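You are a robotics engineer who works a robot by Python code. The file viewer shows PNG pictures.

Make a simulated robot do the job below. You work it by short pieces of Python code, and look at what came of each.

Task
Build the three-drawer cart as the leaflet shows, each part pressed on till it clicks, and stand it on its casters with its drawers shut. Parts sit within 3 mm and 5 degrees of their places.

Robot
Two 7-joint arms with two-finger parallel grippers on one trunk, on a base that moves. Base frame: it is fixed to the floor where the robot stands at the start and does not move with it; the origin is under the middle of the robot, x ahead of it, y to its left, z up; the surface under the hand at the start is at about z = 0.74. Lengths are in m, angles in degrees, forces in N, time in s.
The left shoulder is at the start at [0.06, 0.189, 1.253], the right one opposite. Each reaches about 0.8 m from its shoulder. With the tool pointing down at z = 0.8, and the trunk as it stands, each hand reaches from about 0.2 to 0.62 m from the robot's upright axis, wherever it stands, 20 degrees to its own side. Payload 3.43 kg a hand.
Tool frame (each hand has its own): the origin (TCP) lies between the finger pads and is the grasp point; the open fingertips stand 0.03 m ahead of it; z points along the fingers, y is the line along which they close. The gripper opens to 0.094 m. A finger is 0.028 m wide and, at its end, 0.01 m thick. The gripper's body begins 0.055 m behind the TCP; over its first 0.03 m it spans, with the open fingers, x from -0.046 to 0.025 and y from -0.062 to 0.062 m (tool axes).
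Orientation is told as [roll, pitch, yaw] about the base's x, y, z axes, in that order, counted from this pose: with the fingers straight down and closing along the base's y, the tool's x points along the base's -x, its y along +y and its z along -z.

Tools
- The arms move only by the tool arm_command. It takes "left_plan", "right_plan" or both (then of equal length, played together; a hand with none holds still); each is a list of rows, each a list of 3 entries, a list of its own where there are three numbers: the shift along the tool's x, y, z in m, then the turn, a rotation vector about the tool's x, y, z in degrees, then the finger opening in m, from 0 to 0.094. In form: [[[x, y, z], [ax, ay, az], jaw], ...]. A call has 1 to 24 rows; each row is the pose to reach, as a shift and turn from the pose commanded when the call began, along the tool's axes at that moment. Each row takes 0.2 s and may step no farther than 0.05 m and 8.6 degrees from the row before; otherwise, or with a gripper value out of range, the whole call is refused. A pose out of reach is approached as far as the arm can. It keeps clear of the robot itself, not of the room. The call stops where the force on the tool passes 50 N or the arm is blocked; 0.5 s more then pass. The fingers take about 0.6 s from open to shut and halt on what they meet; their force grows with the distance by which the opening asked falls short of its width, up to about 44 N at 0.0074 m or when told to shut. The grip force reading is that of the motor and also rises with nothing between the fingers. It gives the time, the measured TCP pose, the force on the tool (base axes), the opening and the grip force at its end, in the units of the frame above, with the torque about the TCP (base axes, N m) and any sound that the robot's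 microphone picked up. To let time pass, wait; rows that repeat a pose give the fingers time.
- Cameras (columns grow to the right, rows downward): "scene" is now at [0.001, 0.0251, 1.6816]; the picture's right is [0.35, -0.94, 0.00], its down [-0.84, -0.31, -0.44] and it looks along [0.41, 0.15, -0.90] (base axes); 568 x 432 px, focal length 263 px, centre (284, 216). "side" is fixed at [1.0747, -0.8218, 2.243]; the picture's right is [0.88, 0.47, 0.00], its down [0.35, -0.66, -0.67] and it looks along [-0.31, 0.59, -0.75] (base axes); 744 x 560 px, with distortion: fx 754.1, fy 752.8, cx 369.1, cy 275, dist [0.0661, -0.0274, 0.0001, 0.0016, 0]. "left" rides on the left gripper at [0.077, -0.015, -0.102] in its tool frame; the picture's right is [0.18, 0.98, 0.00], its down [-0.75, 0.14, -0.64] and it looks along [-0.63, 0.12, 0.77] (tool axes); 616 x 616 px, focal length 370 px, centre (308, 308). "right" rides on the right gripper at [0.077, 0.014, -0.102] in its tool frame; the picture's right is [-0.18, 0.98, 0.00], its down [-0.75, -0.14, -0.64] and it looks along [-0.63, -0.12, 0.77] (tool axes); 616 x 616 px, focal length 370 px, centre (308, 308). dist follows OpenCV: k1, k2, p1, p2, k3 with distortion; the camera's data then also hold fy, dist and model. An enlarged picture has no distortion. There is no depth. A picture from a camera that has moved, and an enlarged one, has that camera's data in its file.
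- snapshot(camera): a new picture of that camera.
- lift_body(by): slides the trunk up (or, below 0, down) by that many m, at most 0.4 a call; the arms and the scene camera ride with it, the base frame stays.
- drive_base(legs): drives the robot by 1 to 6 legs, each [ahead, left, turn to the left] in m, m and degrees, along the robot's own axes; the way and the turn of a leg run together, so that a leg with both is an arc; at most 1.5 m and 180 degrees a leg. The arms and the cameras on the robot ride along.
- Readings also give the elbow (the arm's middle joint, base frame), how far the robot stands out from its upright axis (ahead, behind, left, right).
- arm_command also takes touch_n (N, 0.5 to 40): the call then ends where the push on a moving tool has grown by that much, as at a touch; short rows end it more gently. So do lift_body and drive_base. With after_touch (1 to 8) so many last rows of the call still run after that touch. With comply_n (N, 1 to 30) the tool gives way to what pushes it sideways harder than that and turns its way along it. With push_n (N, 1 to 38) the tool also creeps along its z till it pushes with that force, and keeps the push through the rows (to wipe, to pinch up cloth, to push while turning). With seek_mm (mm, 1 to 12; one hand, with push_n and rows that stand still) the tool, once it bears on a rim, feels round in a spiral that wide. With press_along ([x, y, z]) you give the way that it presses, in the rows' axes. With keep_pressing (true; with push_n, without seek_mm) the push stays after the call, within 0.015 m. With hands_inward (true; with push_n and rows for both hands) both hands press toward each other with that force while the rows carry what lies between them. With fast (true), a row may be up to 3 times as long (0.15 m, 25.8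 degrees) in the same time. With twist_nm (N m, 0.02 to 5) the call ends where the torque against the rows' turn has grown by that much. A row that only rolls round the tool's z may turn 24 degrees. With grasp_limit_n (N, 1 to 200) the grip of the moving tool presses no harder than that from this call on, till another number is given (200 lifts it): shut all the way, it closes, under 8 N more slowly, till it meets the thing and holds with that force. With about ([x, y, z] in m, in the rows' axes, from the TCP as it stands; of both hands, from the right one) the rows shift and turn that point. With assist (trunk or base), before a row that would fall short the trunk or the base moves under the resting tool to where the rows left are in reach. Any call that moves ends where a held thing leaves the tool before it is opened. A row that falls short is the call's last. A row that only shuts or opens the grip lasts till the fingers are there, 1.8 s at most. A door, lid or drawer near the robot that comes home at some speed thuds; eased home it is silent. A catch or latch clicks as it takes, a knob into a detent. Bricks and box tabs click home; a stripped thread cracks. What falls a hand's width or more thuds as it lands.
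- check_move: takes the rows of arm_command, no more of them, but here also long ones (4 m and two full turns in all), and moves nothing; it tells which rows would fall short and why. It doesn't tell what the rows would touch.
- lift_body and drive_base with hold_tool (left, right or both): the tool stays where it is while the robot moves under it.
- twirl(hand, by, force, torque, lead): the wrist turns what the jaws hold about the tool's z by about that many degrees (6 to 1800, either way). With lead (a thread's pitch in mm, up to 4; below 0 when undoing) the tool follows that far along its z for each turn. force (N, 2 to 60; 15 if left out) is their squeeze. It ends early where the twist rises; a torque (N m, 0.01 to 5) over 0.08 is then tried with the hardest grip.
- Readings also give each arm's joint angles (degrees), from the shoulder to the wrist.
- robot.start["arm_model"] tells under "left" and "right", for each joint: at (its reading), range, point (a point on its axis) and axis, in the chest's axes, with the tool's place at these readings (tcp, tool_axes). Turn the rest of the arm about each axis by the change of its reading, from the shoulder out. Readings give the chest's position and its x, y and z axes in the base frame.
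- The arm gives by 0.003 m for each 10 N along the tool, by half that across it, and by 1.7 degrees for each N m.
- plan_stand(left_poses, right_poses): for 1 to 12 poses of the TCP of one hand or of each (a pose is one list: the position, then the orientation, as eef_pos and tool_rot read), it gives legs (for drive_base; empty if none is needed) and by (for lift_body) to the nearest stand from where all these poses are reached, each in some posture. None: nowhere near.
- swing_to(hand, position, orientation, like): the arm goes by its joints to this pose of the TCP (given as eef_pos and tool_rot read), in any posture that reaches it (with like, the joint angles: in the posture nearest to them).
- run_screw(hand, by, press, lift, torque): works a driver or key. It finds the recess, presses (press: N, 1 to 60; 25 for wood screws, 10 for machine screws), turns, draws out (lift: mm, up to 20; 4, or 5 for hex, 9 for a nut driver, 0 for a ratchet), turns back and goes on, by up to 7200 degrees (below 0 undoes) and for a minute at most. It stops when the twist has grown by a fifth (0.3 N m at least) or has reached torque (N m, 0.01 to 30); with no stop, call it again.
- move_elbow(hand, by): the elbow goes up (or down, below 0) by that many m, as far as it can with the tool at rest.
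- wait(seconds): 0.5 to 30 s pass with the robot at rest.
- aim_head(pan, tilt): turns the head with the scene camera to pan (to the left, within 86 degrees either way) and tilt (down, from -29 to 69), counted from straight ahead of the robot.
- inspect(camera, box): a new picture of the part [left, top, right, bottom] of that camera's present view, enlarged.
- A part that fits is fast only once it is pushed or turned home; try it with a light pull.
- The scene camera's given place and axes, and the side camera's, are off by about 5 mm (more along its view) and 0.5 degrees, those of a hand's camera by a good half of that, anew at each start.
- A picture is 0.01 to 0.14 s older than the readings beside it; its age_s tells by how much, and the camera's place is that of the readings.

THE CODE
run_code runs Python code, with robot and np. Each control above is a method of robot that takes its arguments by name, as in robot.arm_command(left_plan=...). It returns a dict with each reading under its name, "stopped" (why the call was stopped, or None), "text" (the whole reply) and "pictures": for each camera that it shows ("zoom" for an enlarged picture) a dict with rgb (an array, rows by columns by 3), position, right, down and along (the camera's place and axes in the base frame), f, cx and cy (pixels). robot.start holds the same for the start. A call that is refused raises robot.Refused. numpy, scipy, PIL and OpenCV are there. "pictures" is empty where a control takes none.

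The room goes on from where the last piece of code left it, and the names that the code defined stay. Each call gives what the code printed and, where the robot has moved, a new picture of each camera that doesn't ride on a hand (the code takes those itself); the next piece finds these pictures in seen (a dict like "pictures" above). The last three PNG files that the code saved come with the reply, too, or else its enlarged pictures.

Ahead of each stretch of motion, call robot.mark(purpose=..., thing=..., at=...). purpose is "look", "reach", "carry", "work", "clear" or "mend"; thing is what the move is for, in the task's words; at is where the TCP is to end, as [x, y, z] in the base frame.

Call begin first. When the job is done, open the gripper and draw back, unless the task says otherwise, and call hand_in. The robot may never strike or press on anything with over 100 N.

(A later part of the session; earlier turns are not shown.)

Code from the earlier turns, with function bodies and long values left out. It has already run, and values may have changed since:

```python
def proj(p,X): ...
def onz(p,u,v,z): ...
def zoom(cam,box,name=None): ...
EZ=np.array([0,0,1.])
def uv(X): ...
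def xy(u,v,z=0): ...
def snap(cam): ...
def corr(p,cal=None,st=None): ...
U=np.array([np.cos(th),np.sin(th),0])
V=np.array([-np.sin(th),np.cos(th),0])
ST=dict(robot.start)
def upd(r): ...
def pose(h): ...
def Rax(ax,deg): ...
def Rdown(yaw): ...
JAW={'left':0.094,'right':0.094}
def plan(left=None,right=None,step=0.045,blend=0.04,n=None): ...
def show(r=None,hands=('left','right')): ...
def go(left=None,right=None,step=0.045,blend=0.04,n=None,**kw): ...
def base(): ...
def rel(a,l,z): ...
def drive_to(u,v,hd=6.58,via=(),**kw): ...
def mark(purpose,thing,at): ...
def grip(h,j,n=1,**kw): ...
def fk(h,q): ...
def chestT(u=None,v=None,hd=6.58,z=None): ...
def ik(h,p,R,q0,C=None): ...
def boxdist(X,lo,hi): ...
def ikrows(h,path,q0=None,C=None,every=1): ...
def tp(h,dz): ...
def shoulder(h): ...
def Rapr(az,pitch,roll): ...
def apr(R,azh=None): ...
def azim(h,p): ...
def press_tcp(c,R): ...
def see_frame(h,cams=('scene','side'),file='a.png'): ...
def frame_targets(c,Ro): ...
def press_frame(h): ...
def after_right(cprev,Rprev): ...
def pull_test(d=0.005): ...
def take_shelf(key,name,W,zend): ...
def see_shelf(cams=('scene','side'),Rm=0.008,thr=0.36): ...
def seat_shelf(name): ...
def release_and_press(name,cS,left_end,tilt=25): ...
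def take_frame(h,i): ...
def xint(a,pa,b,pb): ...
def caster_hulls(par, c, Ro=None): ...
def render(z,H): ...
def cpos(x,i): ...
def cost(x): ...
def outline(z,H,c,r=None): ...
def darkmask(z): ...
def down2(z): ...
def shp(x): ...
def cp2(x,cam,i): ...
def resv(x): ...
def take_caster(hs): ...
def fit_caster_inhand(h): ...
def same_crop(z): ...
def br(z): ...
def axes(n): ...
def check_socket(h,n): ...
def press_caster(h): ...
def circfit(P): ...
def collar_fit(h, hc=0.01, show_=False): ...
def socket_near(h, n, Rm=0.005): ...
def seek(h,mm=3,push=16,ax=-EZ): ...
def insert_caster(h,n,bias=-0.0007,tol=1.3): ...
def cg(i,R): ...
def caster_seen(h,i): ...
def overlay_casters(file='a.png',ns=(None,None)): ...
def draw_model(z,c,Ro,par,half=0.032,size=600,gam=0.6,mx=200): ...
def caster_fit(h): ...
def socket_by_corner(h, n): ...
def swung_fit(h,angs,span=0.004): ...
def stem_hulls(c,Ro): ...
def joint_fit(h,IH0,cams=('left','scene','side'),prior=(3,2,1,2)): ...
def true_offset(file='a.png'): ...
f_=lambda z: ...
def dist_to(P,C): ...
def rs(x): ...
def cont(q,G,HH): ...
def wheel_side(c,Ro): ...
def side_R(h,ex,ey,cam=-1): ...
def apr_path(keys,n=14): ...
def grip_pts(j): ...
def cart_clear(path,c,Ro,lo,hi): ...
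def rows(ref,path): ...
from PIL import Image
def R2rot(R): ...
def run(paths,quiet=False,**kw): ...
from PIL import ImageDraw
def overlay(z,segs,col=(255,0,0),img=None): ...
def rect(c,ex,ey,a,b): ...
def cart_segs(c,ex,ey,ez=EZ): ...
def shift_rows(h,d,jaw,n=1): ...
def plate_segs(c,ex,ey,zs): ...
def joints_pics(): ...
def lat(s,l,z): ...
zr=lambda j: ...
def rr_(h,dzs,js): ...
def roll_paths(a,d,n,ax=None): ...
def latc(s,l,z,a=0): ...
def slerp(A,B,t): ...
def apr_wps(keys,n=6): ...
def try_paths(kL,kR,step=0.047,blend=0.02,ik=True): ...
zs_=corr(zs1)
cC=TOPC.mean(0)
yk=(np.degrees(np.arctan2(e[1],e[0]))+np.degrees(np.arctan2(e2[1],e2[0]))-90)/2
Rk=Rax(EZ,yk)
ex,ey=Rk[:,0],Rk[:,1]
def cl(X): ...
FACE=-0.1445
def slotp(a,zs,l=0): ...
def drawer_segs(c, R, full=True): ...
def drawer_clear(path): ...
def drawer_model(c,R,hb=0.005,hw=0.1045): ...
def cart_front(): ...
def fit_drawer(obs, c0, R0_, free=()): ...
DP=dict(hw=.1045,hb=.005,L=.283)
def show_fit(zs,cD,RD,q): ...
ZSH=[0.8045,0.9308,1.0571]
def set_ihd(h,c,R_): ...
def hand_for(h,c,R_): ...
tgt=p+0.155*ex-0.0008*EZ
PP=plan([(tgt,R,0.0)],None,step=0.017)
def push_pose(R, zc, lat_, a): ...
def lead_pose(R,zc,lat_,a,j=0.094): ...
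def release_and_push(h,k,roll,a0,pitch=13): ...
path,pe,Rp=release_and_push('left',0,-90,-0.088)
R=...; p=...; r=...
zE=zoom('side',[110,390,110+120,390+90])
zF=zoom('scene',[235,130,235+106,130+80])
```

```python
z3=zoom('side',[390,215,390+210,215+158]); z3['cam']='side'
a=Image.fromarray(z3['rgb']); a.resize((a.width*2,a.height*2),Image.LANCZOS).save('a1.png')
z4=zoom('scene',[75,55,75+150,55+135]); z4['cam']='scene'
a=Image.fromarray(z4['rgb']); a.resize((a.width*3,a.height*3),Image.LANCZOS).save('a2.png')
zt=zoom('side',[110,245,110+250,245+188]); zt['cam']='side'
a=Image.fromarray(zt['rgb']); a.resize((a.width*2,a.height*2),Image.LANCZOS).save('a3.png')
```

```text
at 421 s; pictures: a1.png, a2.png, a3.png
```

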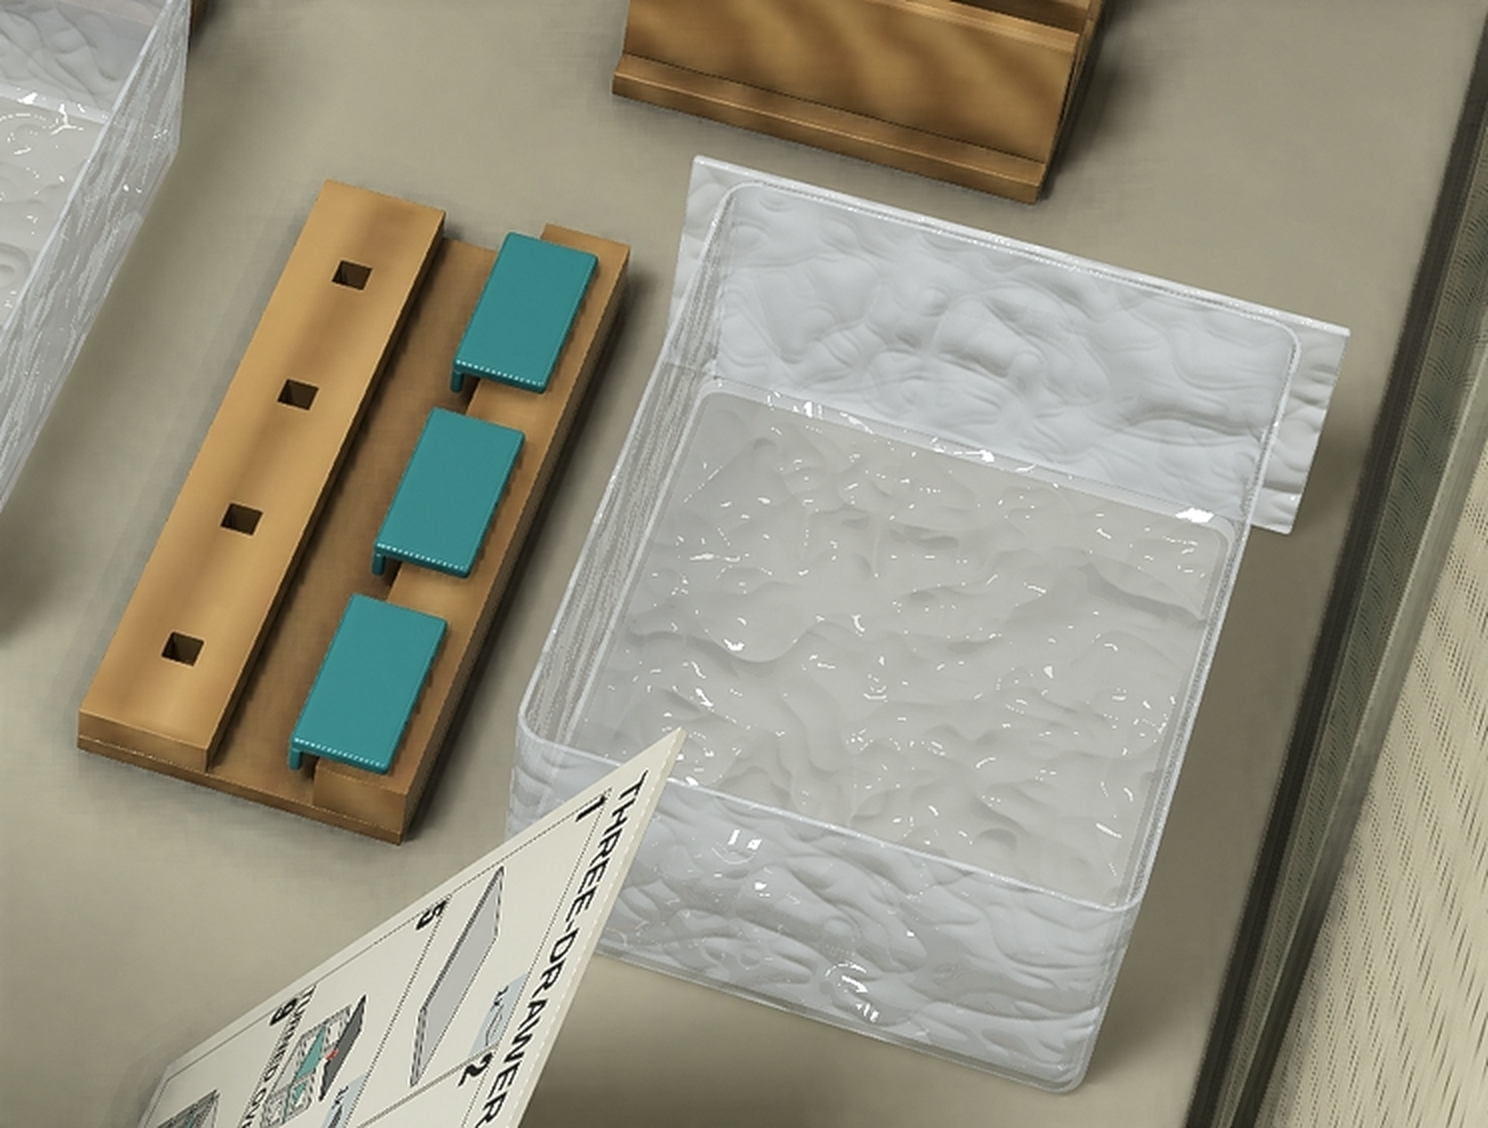

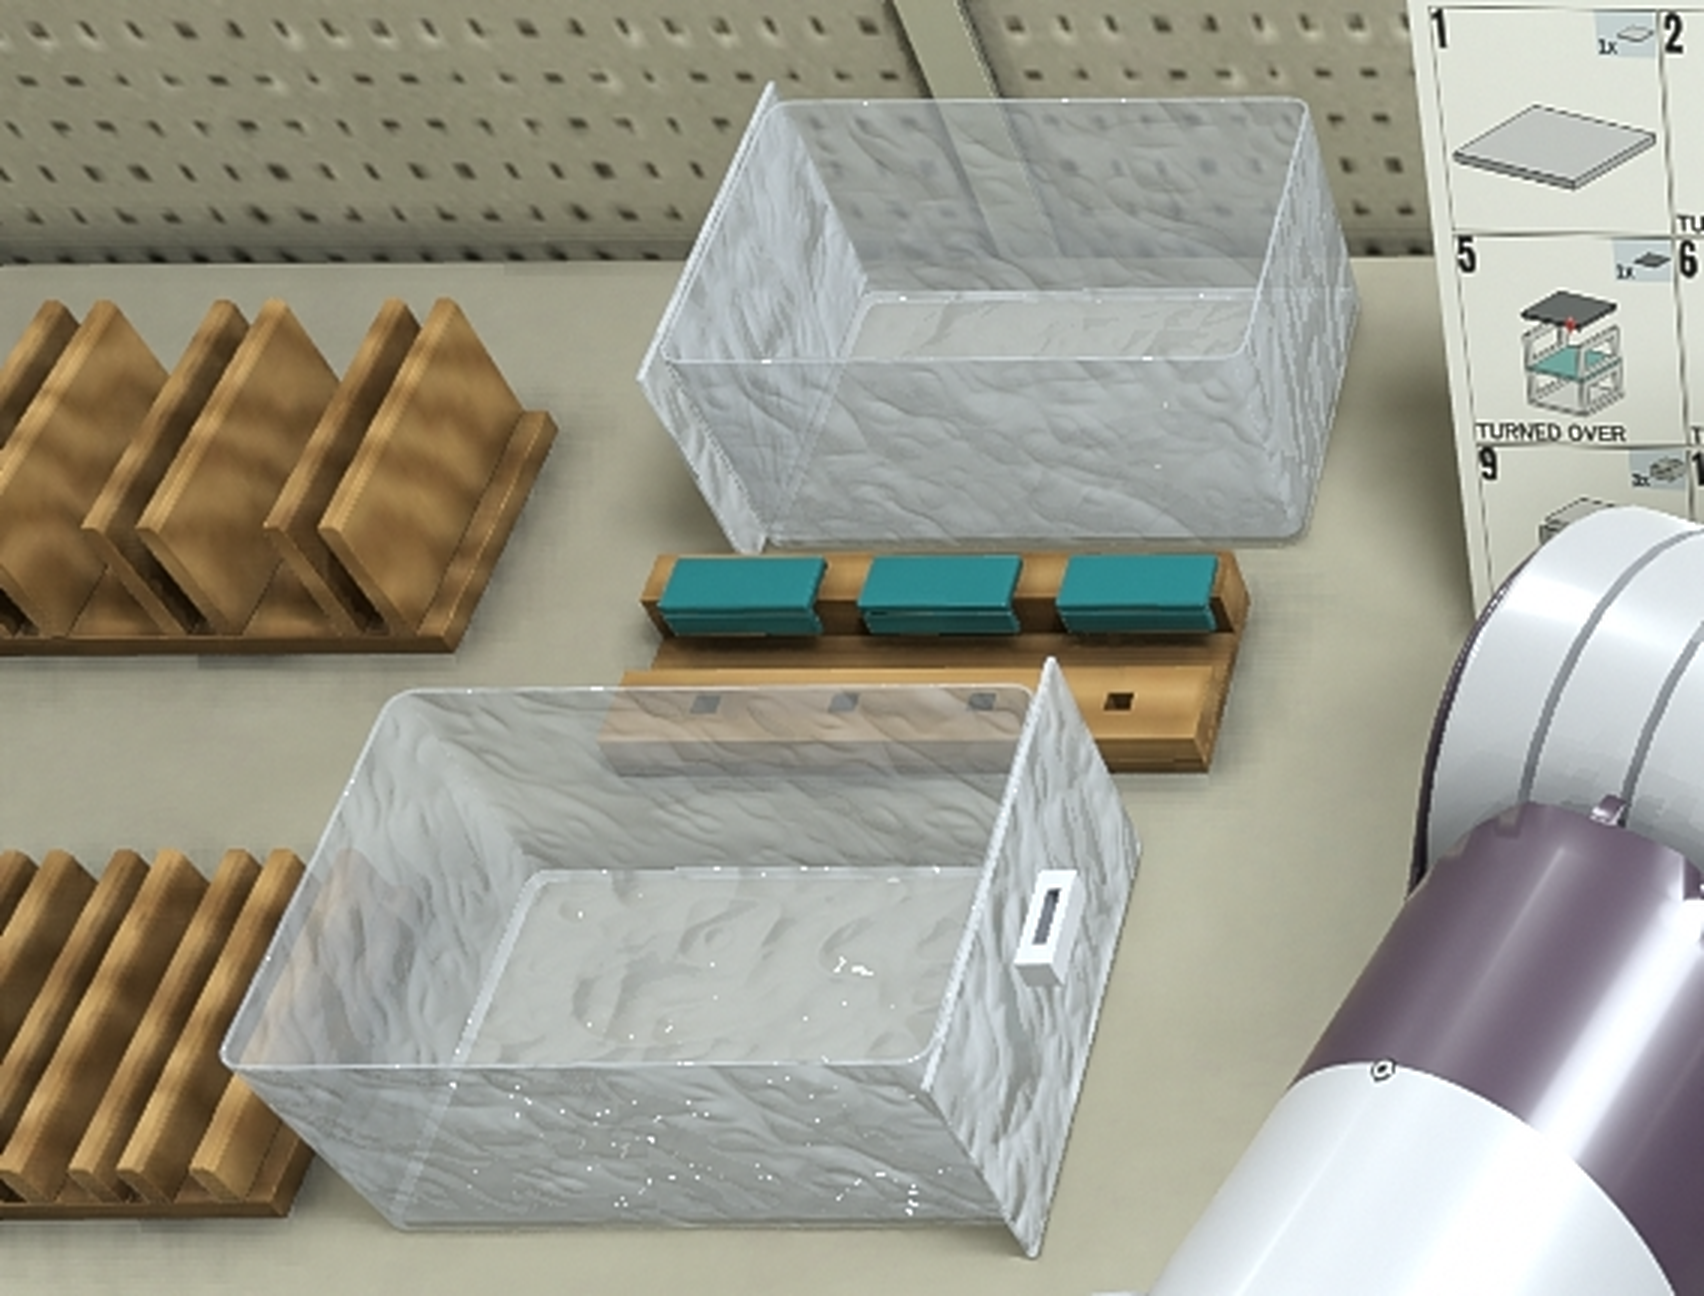

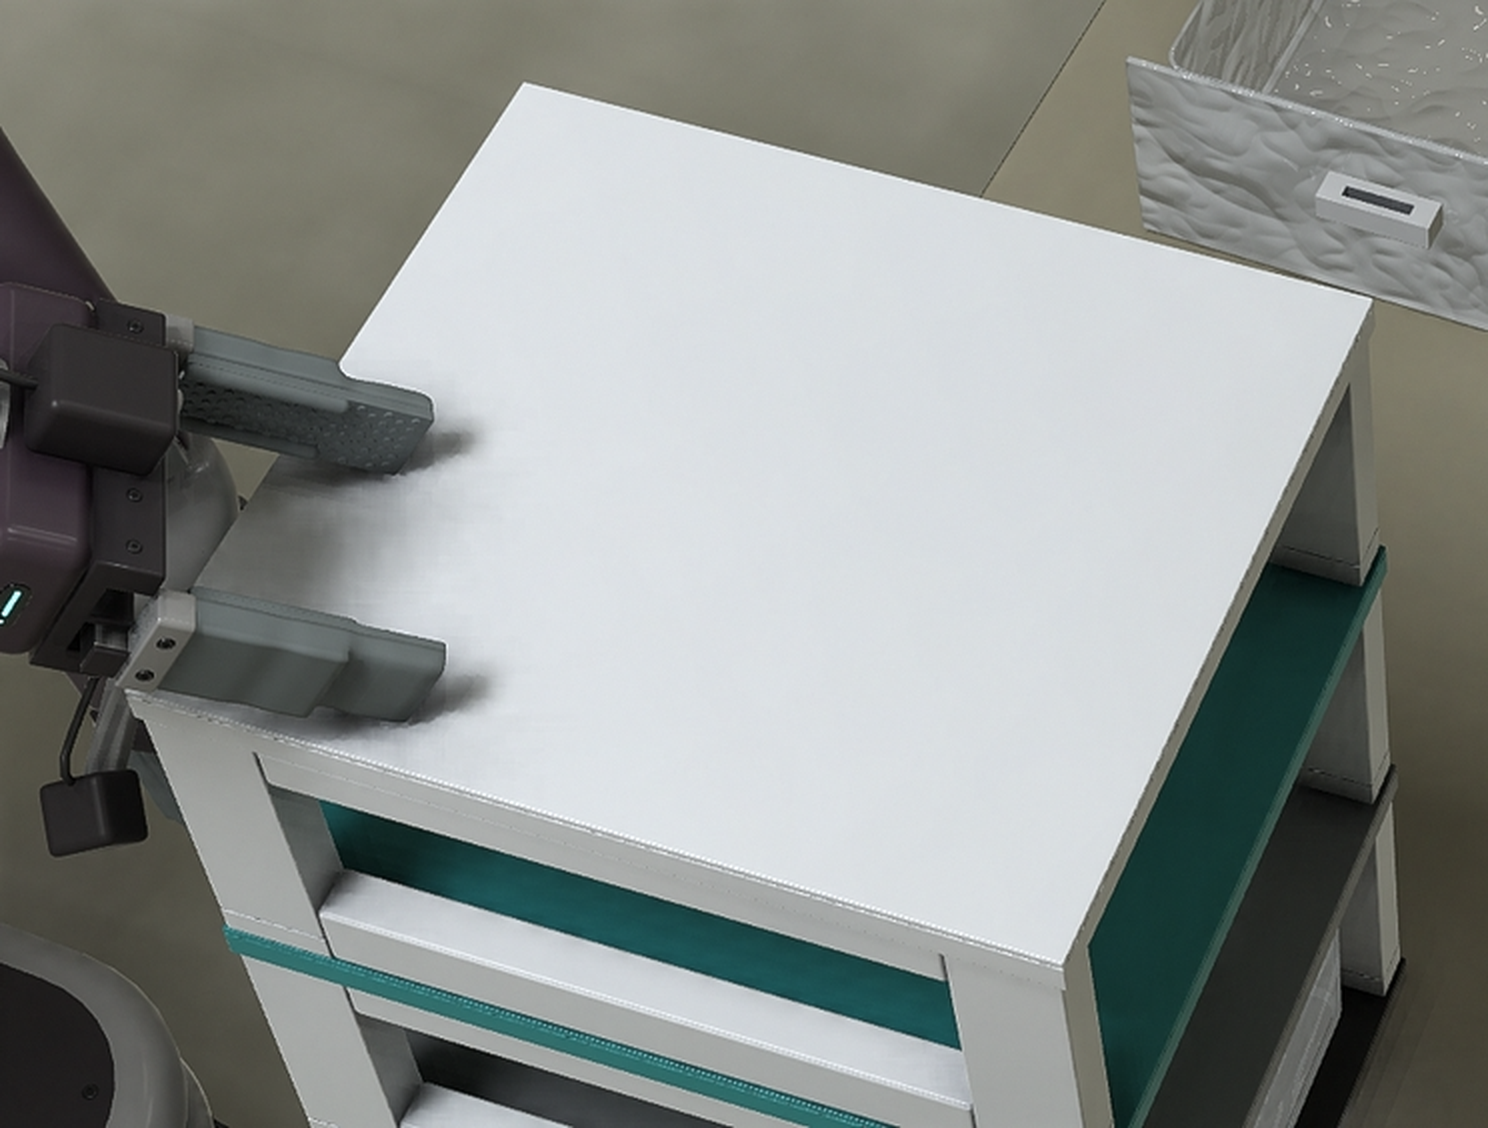

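```python
def cart_from_top(zt,px,k=2):
    global cC,yk,Rk,ex,ey
    z_=corr(zt); T=np.array([onz(z_,x/k,y/k,1.184) for x,y in px])
    c=T.mean(0); e=(T[1]-T[0])+(T[2]-T[3]); e2=(T[0]-T[3])+(T[1]-T[2])
    yk=(np.degrees(np.arctan2(e[1],e[0]))+np.degrees(np.arctan2(e2[1],e2[0]))-90)/2
    Rk=Rax(EZ,yk); ex,ey=Rk[:,0],Rk[:,1]; cC=c.copy(); cC[2]=0; print('cart',uv(c),round(yk,2),[round(float(np.linalg.norm(T[i]-T[(i+1)%4])),4) for i in range(4)])
cart_from_top(zt,((524,82),(1372,299),(1061,963),(125,690)))
z3_=corr(z3); z4_=corr(z4)
A3=onz(z3_,694/2,155/2,0.85); B3=onz(z3_,1350/2,329/2,0.85); print('D3',uv(A3),uv(B3),np.linalg.norm(A3-B3),uv(onz(z4_,638/3,379/3,.85)),uv(onz(z4_,770/3,82/3,.85)))
e=B3-A3; y3=np.degrees(np.arctan2(e[1],e[0]))-90; R3=Rax(EZ,y3); gD3=(A3+B3)/2+0.003*R3[:,0]
A2=onz(zs_,581/2,454/2,0.85); B2=onz(zs_,1053/2,588/2,0.85); print('D2',uv(A2),uv(B2),uv(onz(z4_,928/3,1092/3,.85)),uv(onz(z4_,1054/3,658/3,.85)))
e=B2-A2; y2=np.degrees(np.arctan2(e[1],e[0]))+90; R2=Rax(EZ,y2); gD2=(A2+B2)/2+0.003*R2[:,0]
print(uv(gD2),y2,uv(gD3),y3,ST['stands out'])
qn=[0,40,27,80,0,30,0]
for ub in(0.16,0.20):
  for cz in(1.12,1.2,1.28):
    C=chestT(ub+0.003,0.33,6.6,cz)
    for tilt in(0,15,25):
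        Rt=Rapr(y3+90,tilt,0); q,e=ik('left',gD3,Rt,qn,C); print(ub,cz,tilt,'D3',np.round(q),round(e,1))
    q,e=ik('right',gD2,Rdown(y2-90),qn,C); print('    D2',np.round(q),round(e,1))
```

```text
cart [ 0.4576 -0.2603  1.184 ] 9.61 [0.2885, 0.2484, 0.2881, 0.2489]
D3 [0.7526 0.4442 0.85  ] [0.9901 0.445  0.85  ] 0.23749916394120876 [0.7533 0.4436 0.85  ] [0.9903 0.4442 0.85  ]
D2 [0.3282 0.211  0.85  ] [0.5646 0.2132 0.85  ] [0.3264 0.2102 0.85  ] [0.5645 0.2112 0.85  ]
[0.4464 0.2151 0.85  ] 97.10736696633418 [0.8714 0.4416 0.85  ] -83.23331866139104 [0.729, 0.249, 0.275, 0.263]
0.16 1.12 0 D3 [ -7.  87. -12.  42.   0.  55.   7.] 63.4
0.16 1.12 15 D3 [ -7.  93. -12.  28.  -2.  55.   8.] 11.0
0.16 1.12 25 D3 [-8. 74. 16. 28. -5. 38. 11.] 0.0
    D2 [-19.  16.  43. 120.  -5.   1.  23.] 0.0
0.16 1.2 0 D3 [ -7.  99. -12.  31.   0.  55.   7.] 66.3
0.16 1.2 15 D3 [ -7. 105. -12.  20.  -2.  51.   9.] 22.6
0.16 1.2 25 D3 [-8. 97.  1. 18. -5. 39. 11.] 0.0
    D2 [-19.  41.  34. 118.   0. -14.  18.] 0.0
0.16 1.28 0 D3 [ -7. 110. -12.  20.   0.  54.   7.] 82.8
0.16 1.28 15 D3 [ -7. 112. -12.  20.  -3.  42.   9.] 44.6
0.16 1.28 25 D3 [ -8. 114. -12.  20.  -6.  33.  12.] 22.3
    D2 [-19.  58.  35. 106.   0. -19.  18.] 0.0
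0.2 1.12 0 D3 [ -7.  84. -12.  48.   0.  55.   7.] 36.4
0.2 1.12 15 D3 [-8. 69. 17. 33. -3. 46. 10.] 0.0
0.2 1.12 25 D3 [-8. 60. 23. 47. -8. 25. 15.] 0.0
    D2 [-22.  22.  34. 134.   0. -10.  21.] 0.0
0.2 1.2 0 D3 [ -7.  97. -12.  36.   0.  55.   7.] 36.7
0.2 1.2 15 D3 [-8. 86. 12. 23. -3. 44. 10.] 0.0
0.2 1.2 25 D3 [-8. 74. 22. 38. -9. 22. 16.] 0.0
    D2 [-22.  42.  36. 124.   0. -22.  22.] 0.0
0.2 1.28 0 D3 [ -7. 110. -12.  22.   0.  55.   7.] 51.1
0.2 1.28 15 D3 [ -8. 113. -12.  20.  -3.  44.  10.] 12.1
0.2 1.28 25 D3 [-8. 96. 12. 22. -8. 26. 15.] 0.0
    D2 [-22.  59.  37. 111.   0. -27.  22.] 0.0
at 421 s; pictures: none, as the robot has not moved
```

```python
Ps=snap('side'); sc_=corr(Ps)
z5=zoom('side',[0,330,240,560]); z5['cam']='side'
im=br(z5); d=ImageDraw.Draw(im); zc=corr(z5)
def drawline(a,b,col): 
    A,B=proj(zc,[a,b]); d.line([tuple(A),tuple(B)],fill=col,width=1)
for zz,col in((0.2,(255,0,0)),(0.25,(0,255,0))):
    for a_ in(-0.1,0,0.1,0.2): drawline(rel(a_,-0.2,zz),rel(a_,0.2,zz),col)
    for l_ in(-0.1,0,0.1): drawline(rel(-0.1,l_,zz),rel(0.2,l_,zz),col)
im.resize((im.width*2,im.height*2),Image.LANCZOS).save('a1.png')
z6=zoom('scene',[0,170,250,330]); br(z6).resize((1136,864),Image.LANCZOS).save('a2.png')
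print(np.round(fk('left',[0,0,0,2,0,0,0])[2],3),np.round(fk('left',[0,0,0,2,0,0,0])[0],3))
```

```text
[[ 0.059  0.187 -0.099]
 [ 0.059  0.187  0.001]
 [ 0.059  0.186  0.159]
 [ 0.094  0.186  0.318]
 [ 0.062  0.186  0.406]
 [ 0.068  0.186  0.59 ]
 [ 0.071  0.186  0.66 ]] [0.075 0.185 0.795]
at 421 s; pictures: a1.png, a2.png
```

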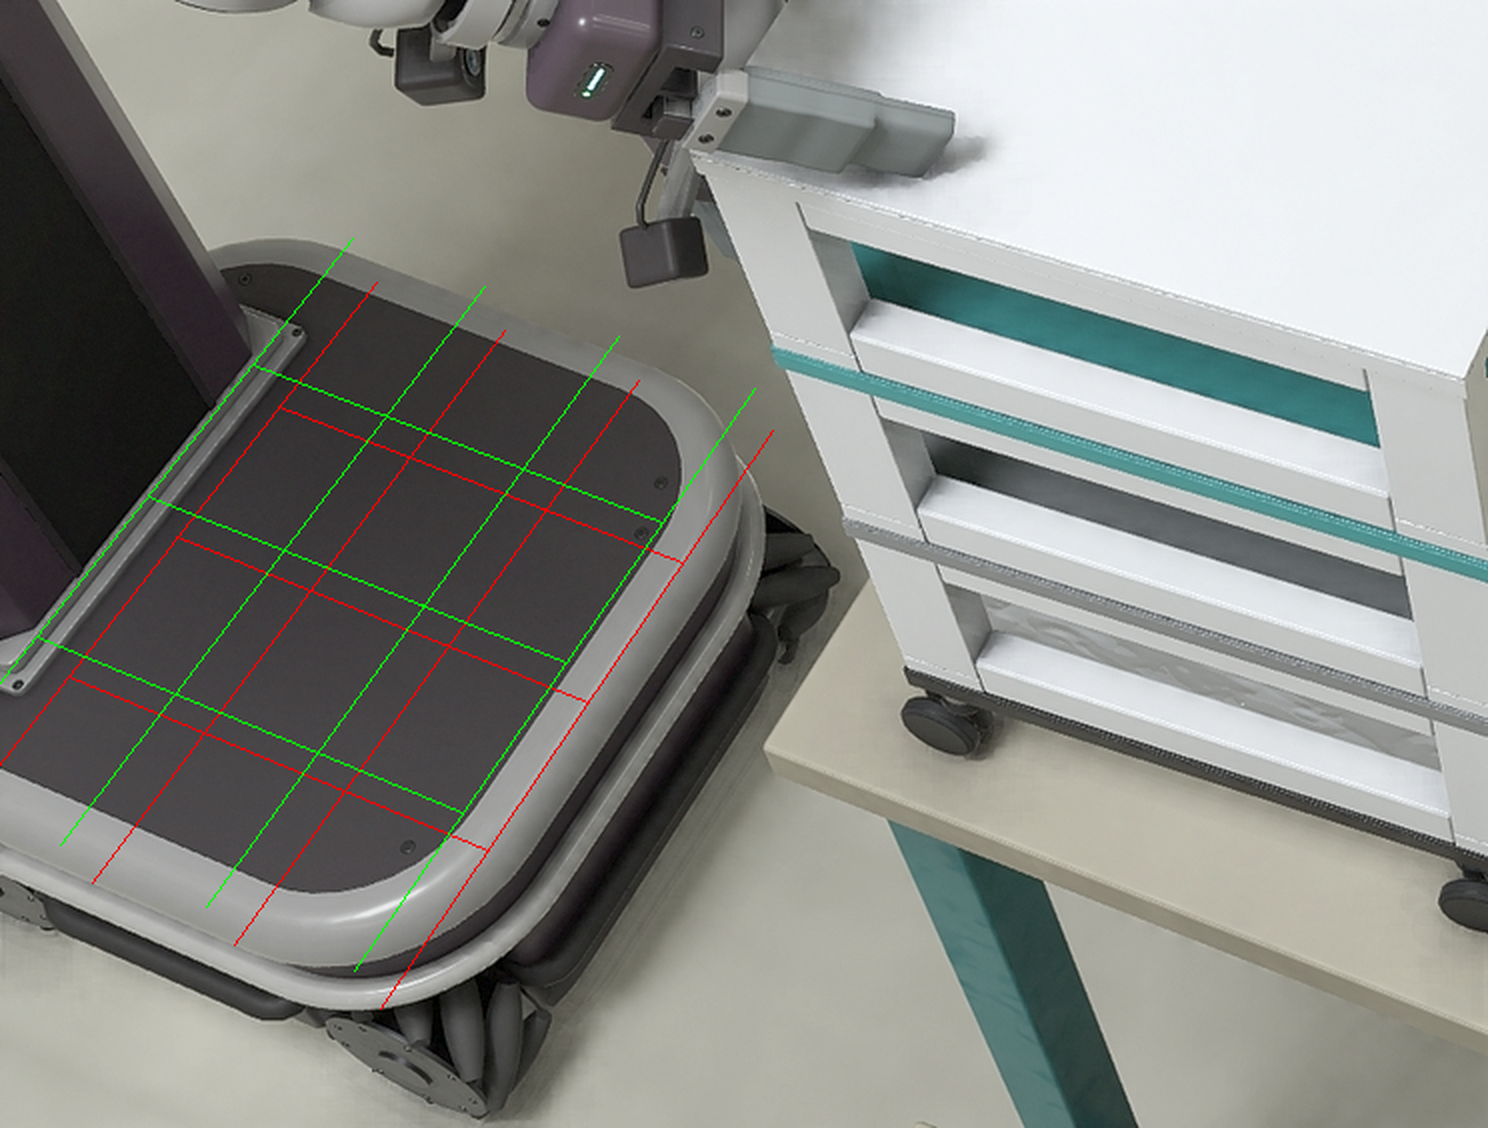

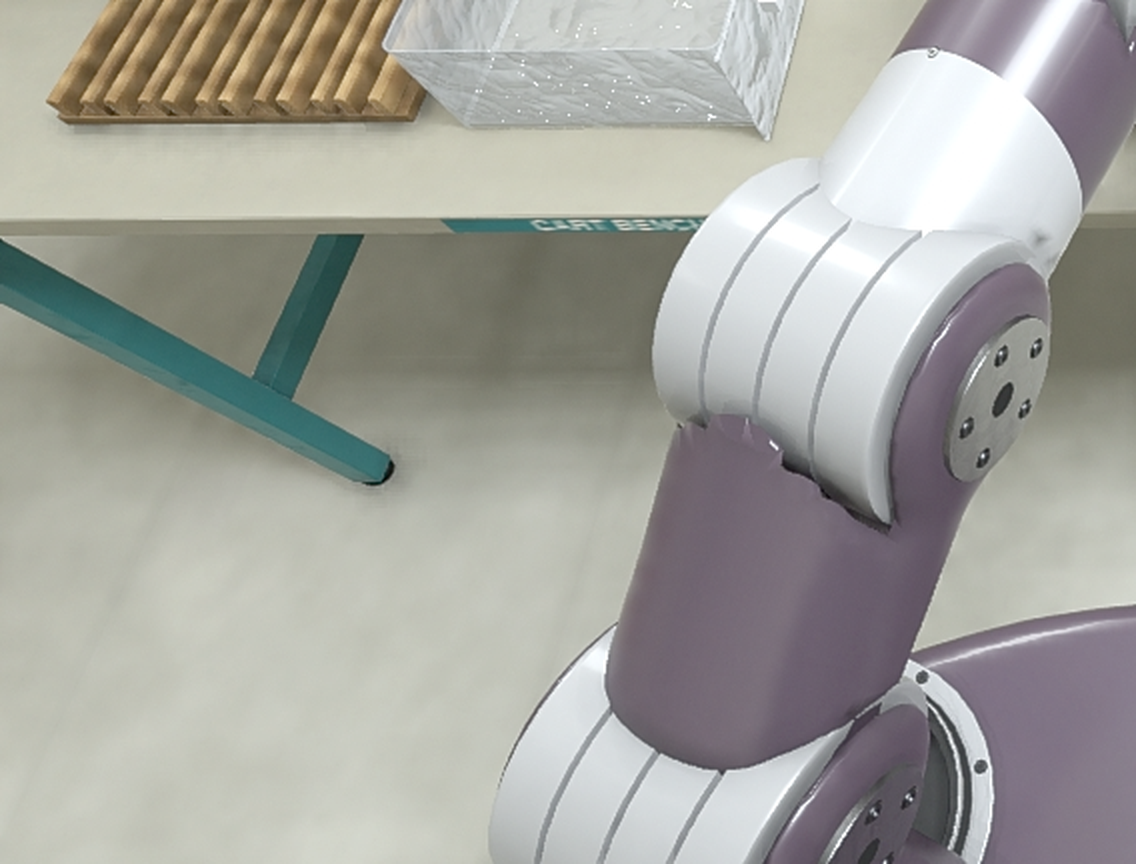

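```python
b0,h0=base(); SB=(-0.06,-0.05)
def pre_at(X,R,stand,hd=None):
    # the pose that, ridden along from the present stand, becomes (X,R) at the given stand
    b0,h0=base(); hd=h0 if hd is None else hd; Q=Rax(EZ,h0-hd); return b0+Q@(X-xy(*stand)),Q@R
pg,Rg=pre_at(gD2+0.085*EZ,Rdown(y2-90),SB)
p,R=pose('left'); pR,RR=pose('right')
wl=[(p-0.05*ex+0.005*EZ,R,0.08),(pg,Rg,0.04)]
PP=plan(wl,[(pR+0.085*EZ-0.02*ex,RR,0.08)],step=0.045,blend=0.035)
print(np.array(cart_clear(PP['left'],cC,Rk,[-.145,-.125,.74],[.145,.125,1.184]))); ikrows('left',PP['left'],every=3)
r=robot.check_move(**{h+'_plan':rows(pose(h),PP[h]) for h in PP}); print(len(PP['left']),r['text'])
if r['text'].startswith('every row'):
    mark('reach','drawer',gD2); r=run(PP)
    if not r.get('bad'):
        r=drive_to(SB[0],SB[1],h0)
        Pl=snap('left'); im=overlay(Pl,drawer_segs(gD2,R2),img=Image.fromarray(Pl['rgb'])); im.resize((1232,1232),Image.LANCZOS).save('a_l.png')
```

```text
[0.018 0.052 0.059 0.054 0.049 0.046 0.044 0.045 0.051 0.061 0.074 0.089 0.105 0.117 0.121]
0 [-25.  51.  17.  71. -14.  29. 130.] 0.0
3 [-20.  42.  21.  85.  -9.  21. 105.] 0.0
6 [-10.  39.  21.  89.   2.  22.  62.] 0.0
9 [-0. 39. 21. 88.  5. 27. 27.] 0.0
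12 [ 8. 41. 19. 85.  2. 34. -2.] 0.0
14 [ 11.  42.  19.  84.   0.  36. -10.] 0.0
15 every row is in reach
L uv [0.1908 0.0159 0.9318] rot [-0.4 -0.1  6.8] F [0.9, -0.4, -0.6] T [0.0, 0.04, -0.01] w 0.04 g 0.1 q [ 10.  42.  19.  83.   1.  35. -10.]
R uv [ 0.3399 -0.3396  1.2934] rot [  0.  -55.   39.6] F [0.2, 0.0, -0.6] T [0.0, 0.01, -0.02] w 0.0804 g 0.0 q [ -1.  21.  15.  65.  45.  38. -58.]
  t 424.8 stopped: None | left joints allow a turn about the tool's z of: [160.0, -180.0] | right joints allow a turn about the tool's z of: [230.0, -120.0] | stops so far: 1, the hardest at 54 N
legs [[0.257 0.2   0.   ]] -> base uv [-0.0569 -0.0517  0.    ] 6.0
L uv [0.4503 0.209  0.9317] rot [-0.4 -0.1  6.4] F [0.1, 0.0, -0.5] T [-0.01, 0.01, 0.03] w 0.04 g 0.1 q [ 10.  42.  19.  83.   1.  35. -10.]
R uv [ 0.5963 -0.1477  1.2939] rot [  0.  -55.1  39.1] F [-0.6, 1.1, 0.0] T [0.02, 0.01, 0.03] w 0.0804 g 0.1 q [ -1.  21.  15.  65.  45.  38. -58.]
  t 427.6 stopped: None | stops so far: 1, the hardest at 54 N
at 428 s; pictures: scene, side, a_l.png
```

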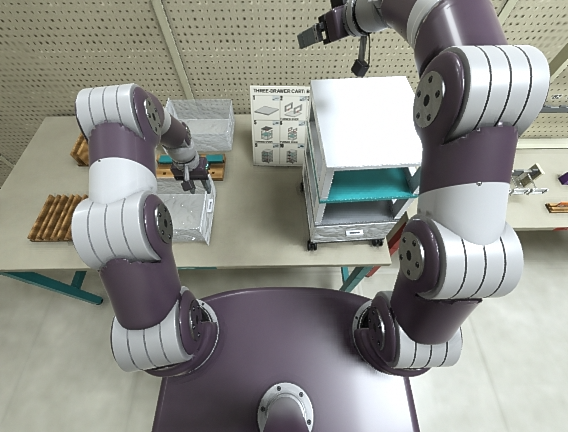

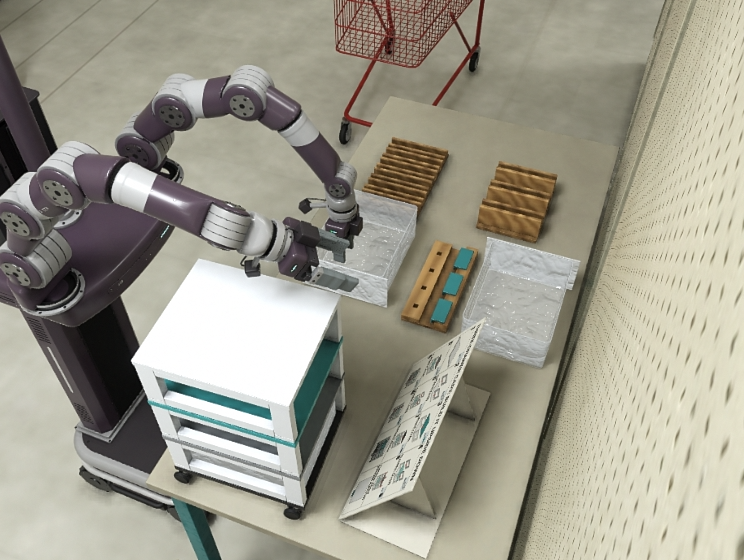

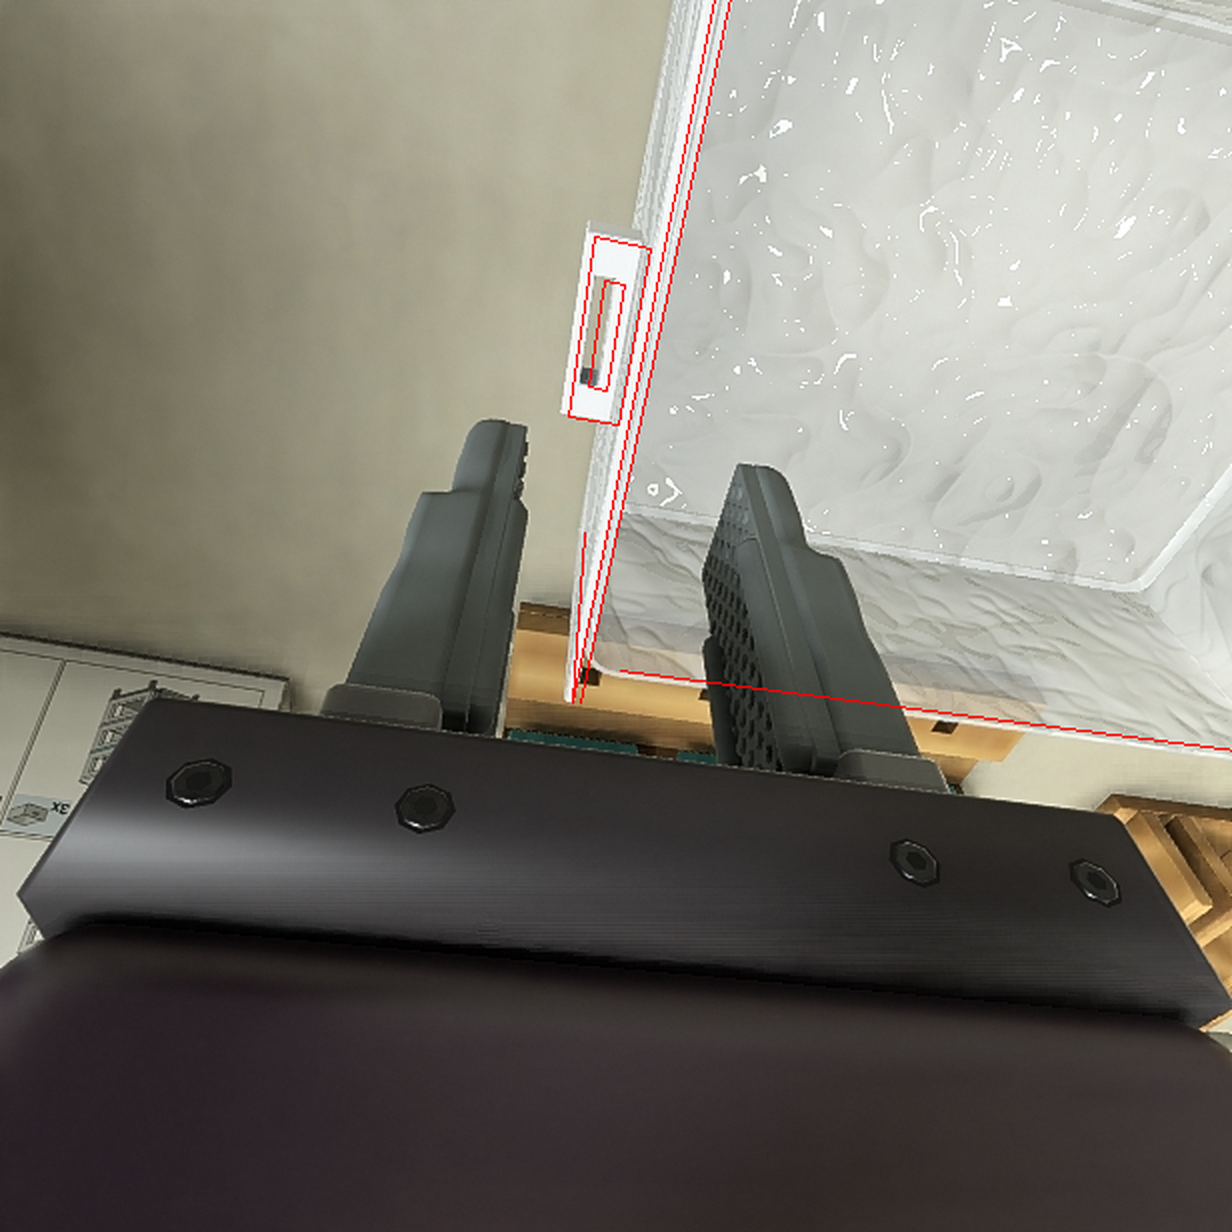

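```python
gD2=gD2-0.0015*U-0.002*V
mark('reach','drawer',gD2)
r=go([(gD2+0.035*EZ,Rdown(y2-90),0.034),(gD2+0.001*EZ,Rdown(y2-90),0.03)],None,step=0.025,blend=0.01)
r=grip('left',0.0)
if 0.003<ST['left_width']<0.013:
    mark('carry','drawer',slotp(-0.30,ZSH[1]+0.114))
    r=upd(robot.lift_body(by=0.09)); show(r,['left'])
    p,R=pose('left')
    pc_=rel(0.33,0.15,1.075); RI=Rdown(yk-90)
    wl=[(p+0.035*EZ,slerp(R,RI,0.04),0.0),(pc_,RI,0.0)]
    PP=plan(wl,None,step=0.038,blend=0.03)
    def dpts(p,R,s): return np.array([p+R@np.array([l,s*a,z]) for a in np.linspace(0,.28,8) for l in(-.118,-.06,0,.06,.118) for z in(0,.11)])
    for w in PP['left'][::2]:
        X=dpts(w[0],w[1],1); Y=np.array([uv(x) for x in X]); print(np.round(Y.min(0),2),np.round(Y.max(0),2),round(boxdist((X-cC)@Rk,[-.1445,-.125,.74],[.1445,.125,1.184]),3))
    ikrows('left',PP['left'],every=3)
    r=robot.check_move(left_plan=rows(pose('left'),PP['left'])); print(len(PP['left']),r['text'])
```

```text
L uv [0.4456 0.215  0.8503] rot [0.1 0.1 7.2] F [0.3, 1.0, 1.0] T [0.0, 0.02, -0.01] w 0.0297 g 0.1 q [ 11.  52.  22.  78.   0.  28. -10.]
  t 429.3 stopped: None | left joints allow a turn about the tool's z of: [160.0, -180.0] | stops so far: 1, the hardest at 54 N
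L uv [0.4457 0.2146 0.8507] rot [0.2 0.1 7.1] F [0.4, -0.6, -0.8] T [0.14, 0.03, -0.04] w 0.0106 g 43.7 q [11. 52. 22. 78. -0. 28. -9.]
  t 429.9 stopped: None | left joints allow a turn about the tool's z of: [160.0, -180.0] | stops so far: 1, the hardest at 54 N
L uv [0.4459 0.2145 0.9403] rot [0.  0.2 7.2] F [0.2, -0.1, -2.9] T [-0.26, -0.01, -0.03] w 0.0105 g 44.0 q [11. 52. 22. 78. -0. 28. -9.]
  t 431.5 stopped: None | stops so far: 1, the hardest at 54 N
[0.33 0.21 0.84] [0.57 0.5  0.95] 0.342
[0.31 0.18 0.87] [0.6  0.5  0.99] 0.31
[0.29 0.14 0.89] [0.62 0.49 1.  ] 0.269
[0.28 0.1  0.9 ] [0.64 0.46 1.02] 0.23
[0.27 0.06 0.92] [0.64 0.42 1.03] 0.195
[0.27 0.03 0.94] [0.63 0.37 1.05] 0.165
[ 0.27 -0.    0.95] [0.6  0.3  1.06] 0.14
[ 0.27 -0.02  0.96] [0.57 0.24 1.07] 0.124
0 [ 11.  51.  22.  79.   0.  29. -11.] 0.0
3 [  9.  40.  24.  89.   0.  27. -26.] 0.0
6 [  6.  31.  27. 100.   0.  23. -42.] 0.0
9 [  2.  22.  29. 109.   0.  20. -57.] 0.0
12 [ -3.  13.  29. 118.   0.  19. -71.] 0.0
15 [ -7.   8.  29. 123.   0.  19. -79.] 0.0
16 every row is in reach
at 432 s; pictures: scene, side
```

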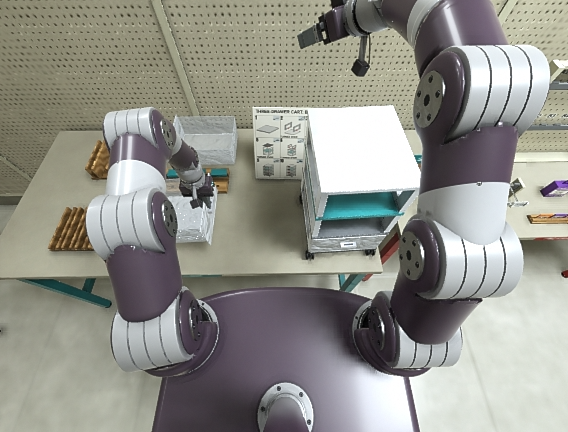

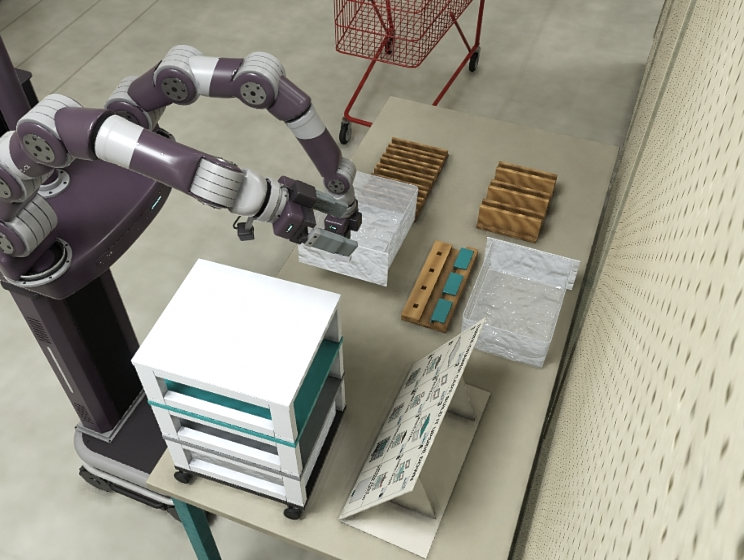

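```python
pc_=rel(0.33,0.11,1.065)
wl=[(p+0.035*EZ,slerp(R,RI,0.04),0.0),(pc_,RI,0.0)]
PP=plan(wl,None,step=0.038,blend=0.03)
r=robot.check_move(left_plan=rows(pose('left'),PP['left'])); print(len(PP['left']),r['text'])
if r['text'].startswith('every row'):
    r=run(PP)
    if not r.get('bad'):
        h0=base()[1]; r=drive_to(-0.355,-0.375,h0,via=[(-0.35,-0.09,h0)])
        p,R=pose('left'); print(cl(p)-[FACE,0,0],cl(pose('right')[0])-[FACE,0,0],ST['chest position'])
```

```text
16 every row is in reach
L uv [0.273  0.0552 1.0644] rot [  0.    0.1 -80.7] F [0.5, -0.5, -2.1] T [-0.09, 0.27, -0.03] w 0.0105 g 43.9 q [-16.  10.  30. 121.  -0.  18. -70.]
  t 435.4 stopped: None | left joints allow a turn about the tool's z of: [100.0, -240.0] | stops so far: 1, the hardest at 54 N
legs [[-0.293 -0.041  0.   ]
 [-0.002 -0.285  0.   ]] -> base uv [-0.3578 -0.3797  0.    ] 5.9
L uv [-0.0286 -0.2681  1.0652] rot [  0.2   0.1 -80.3] F [-0.1, 0.4, -2.3] T [-0.03, 0.24, 0.02] w 0.0105 g 43.8 q [-16.  10.  30. 121.  -0.  18. -70.]
R uv [ 0.2985 -0.4722  1.3828] rot [  0.1 -55.   39.2] F [1.2, 0.2, 0.0] T [0.02, -0.02, 0.0] w 0.0804 g 0.0 q [ -1.  22.  15.  65.  45.  38. -58.]
  t 439.4 stopped: None | stops so far: 1, the hardest at 54 N
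[-0.3414  0.0179  1.0652] [-0.0256 -0.2032  1.3828] [-0.3088, -0.4162, 1.263]
at 439 s; pictures: scene, side
```

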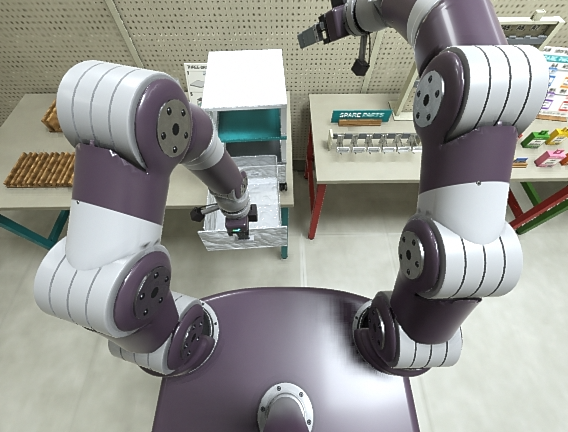

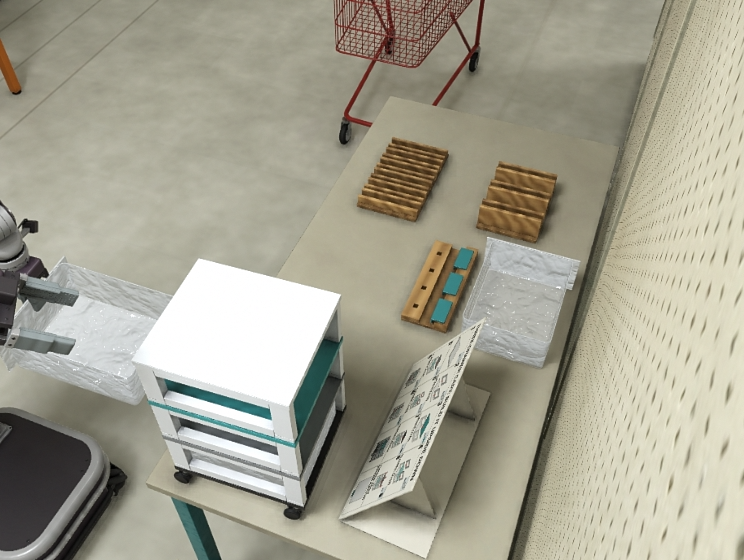

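```python
p,R=pose('left'); RD=R@Rdown(-90).T; cD=p.copy()
zA=zoom('side',[0,250,215,250+162]); zA['cam']='side'
zB=zoom('scene',[175,125,175+170,125+129]); zB['cam']='scene'
show_fit([('a1',zA,2),('a2',zB,3)],cD,RD,DP)
```

```text
at 439 s; pictures: a1.png, a2.png
```

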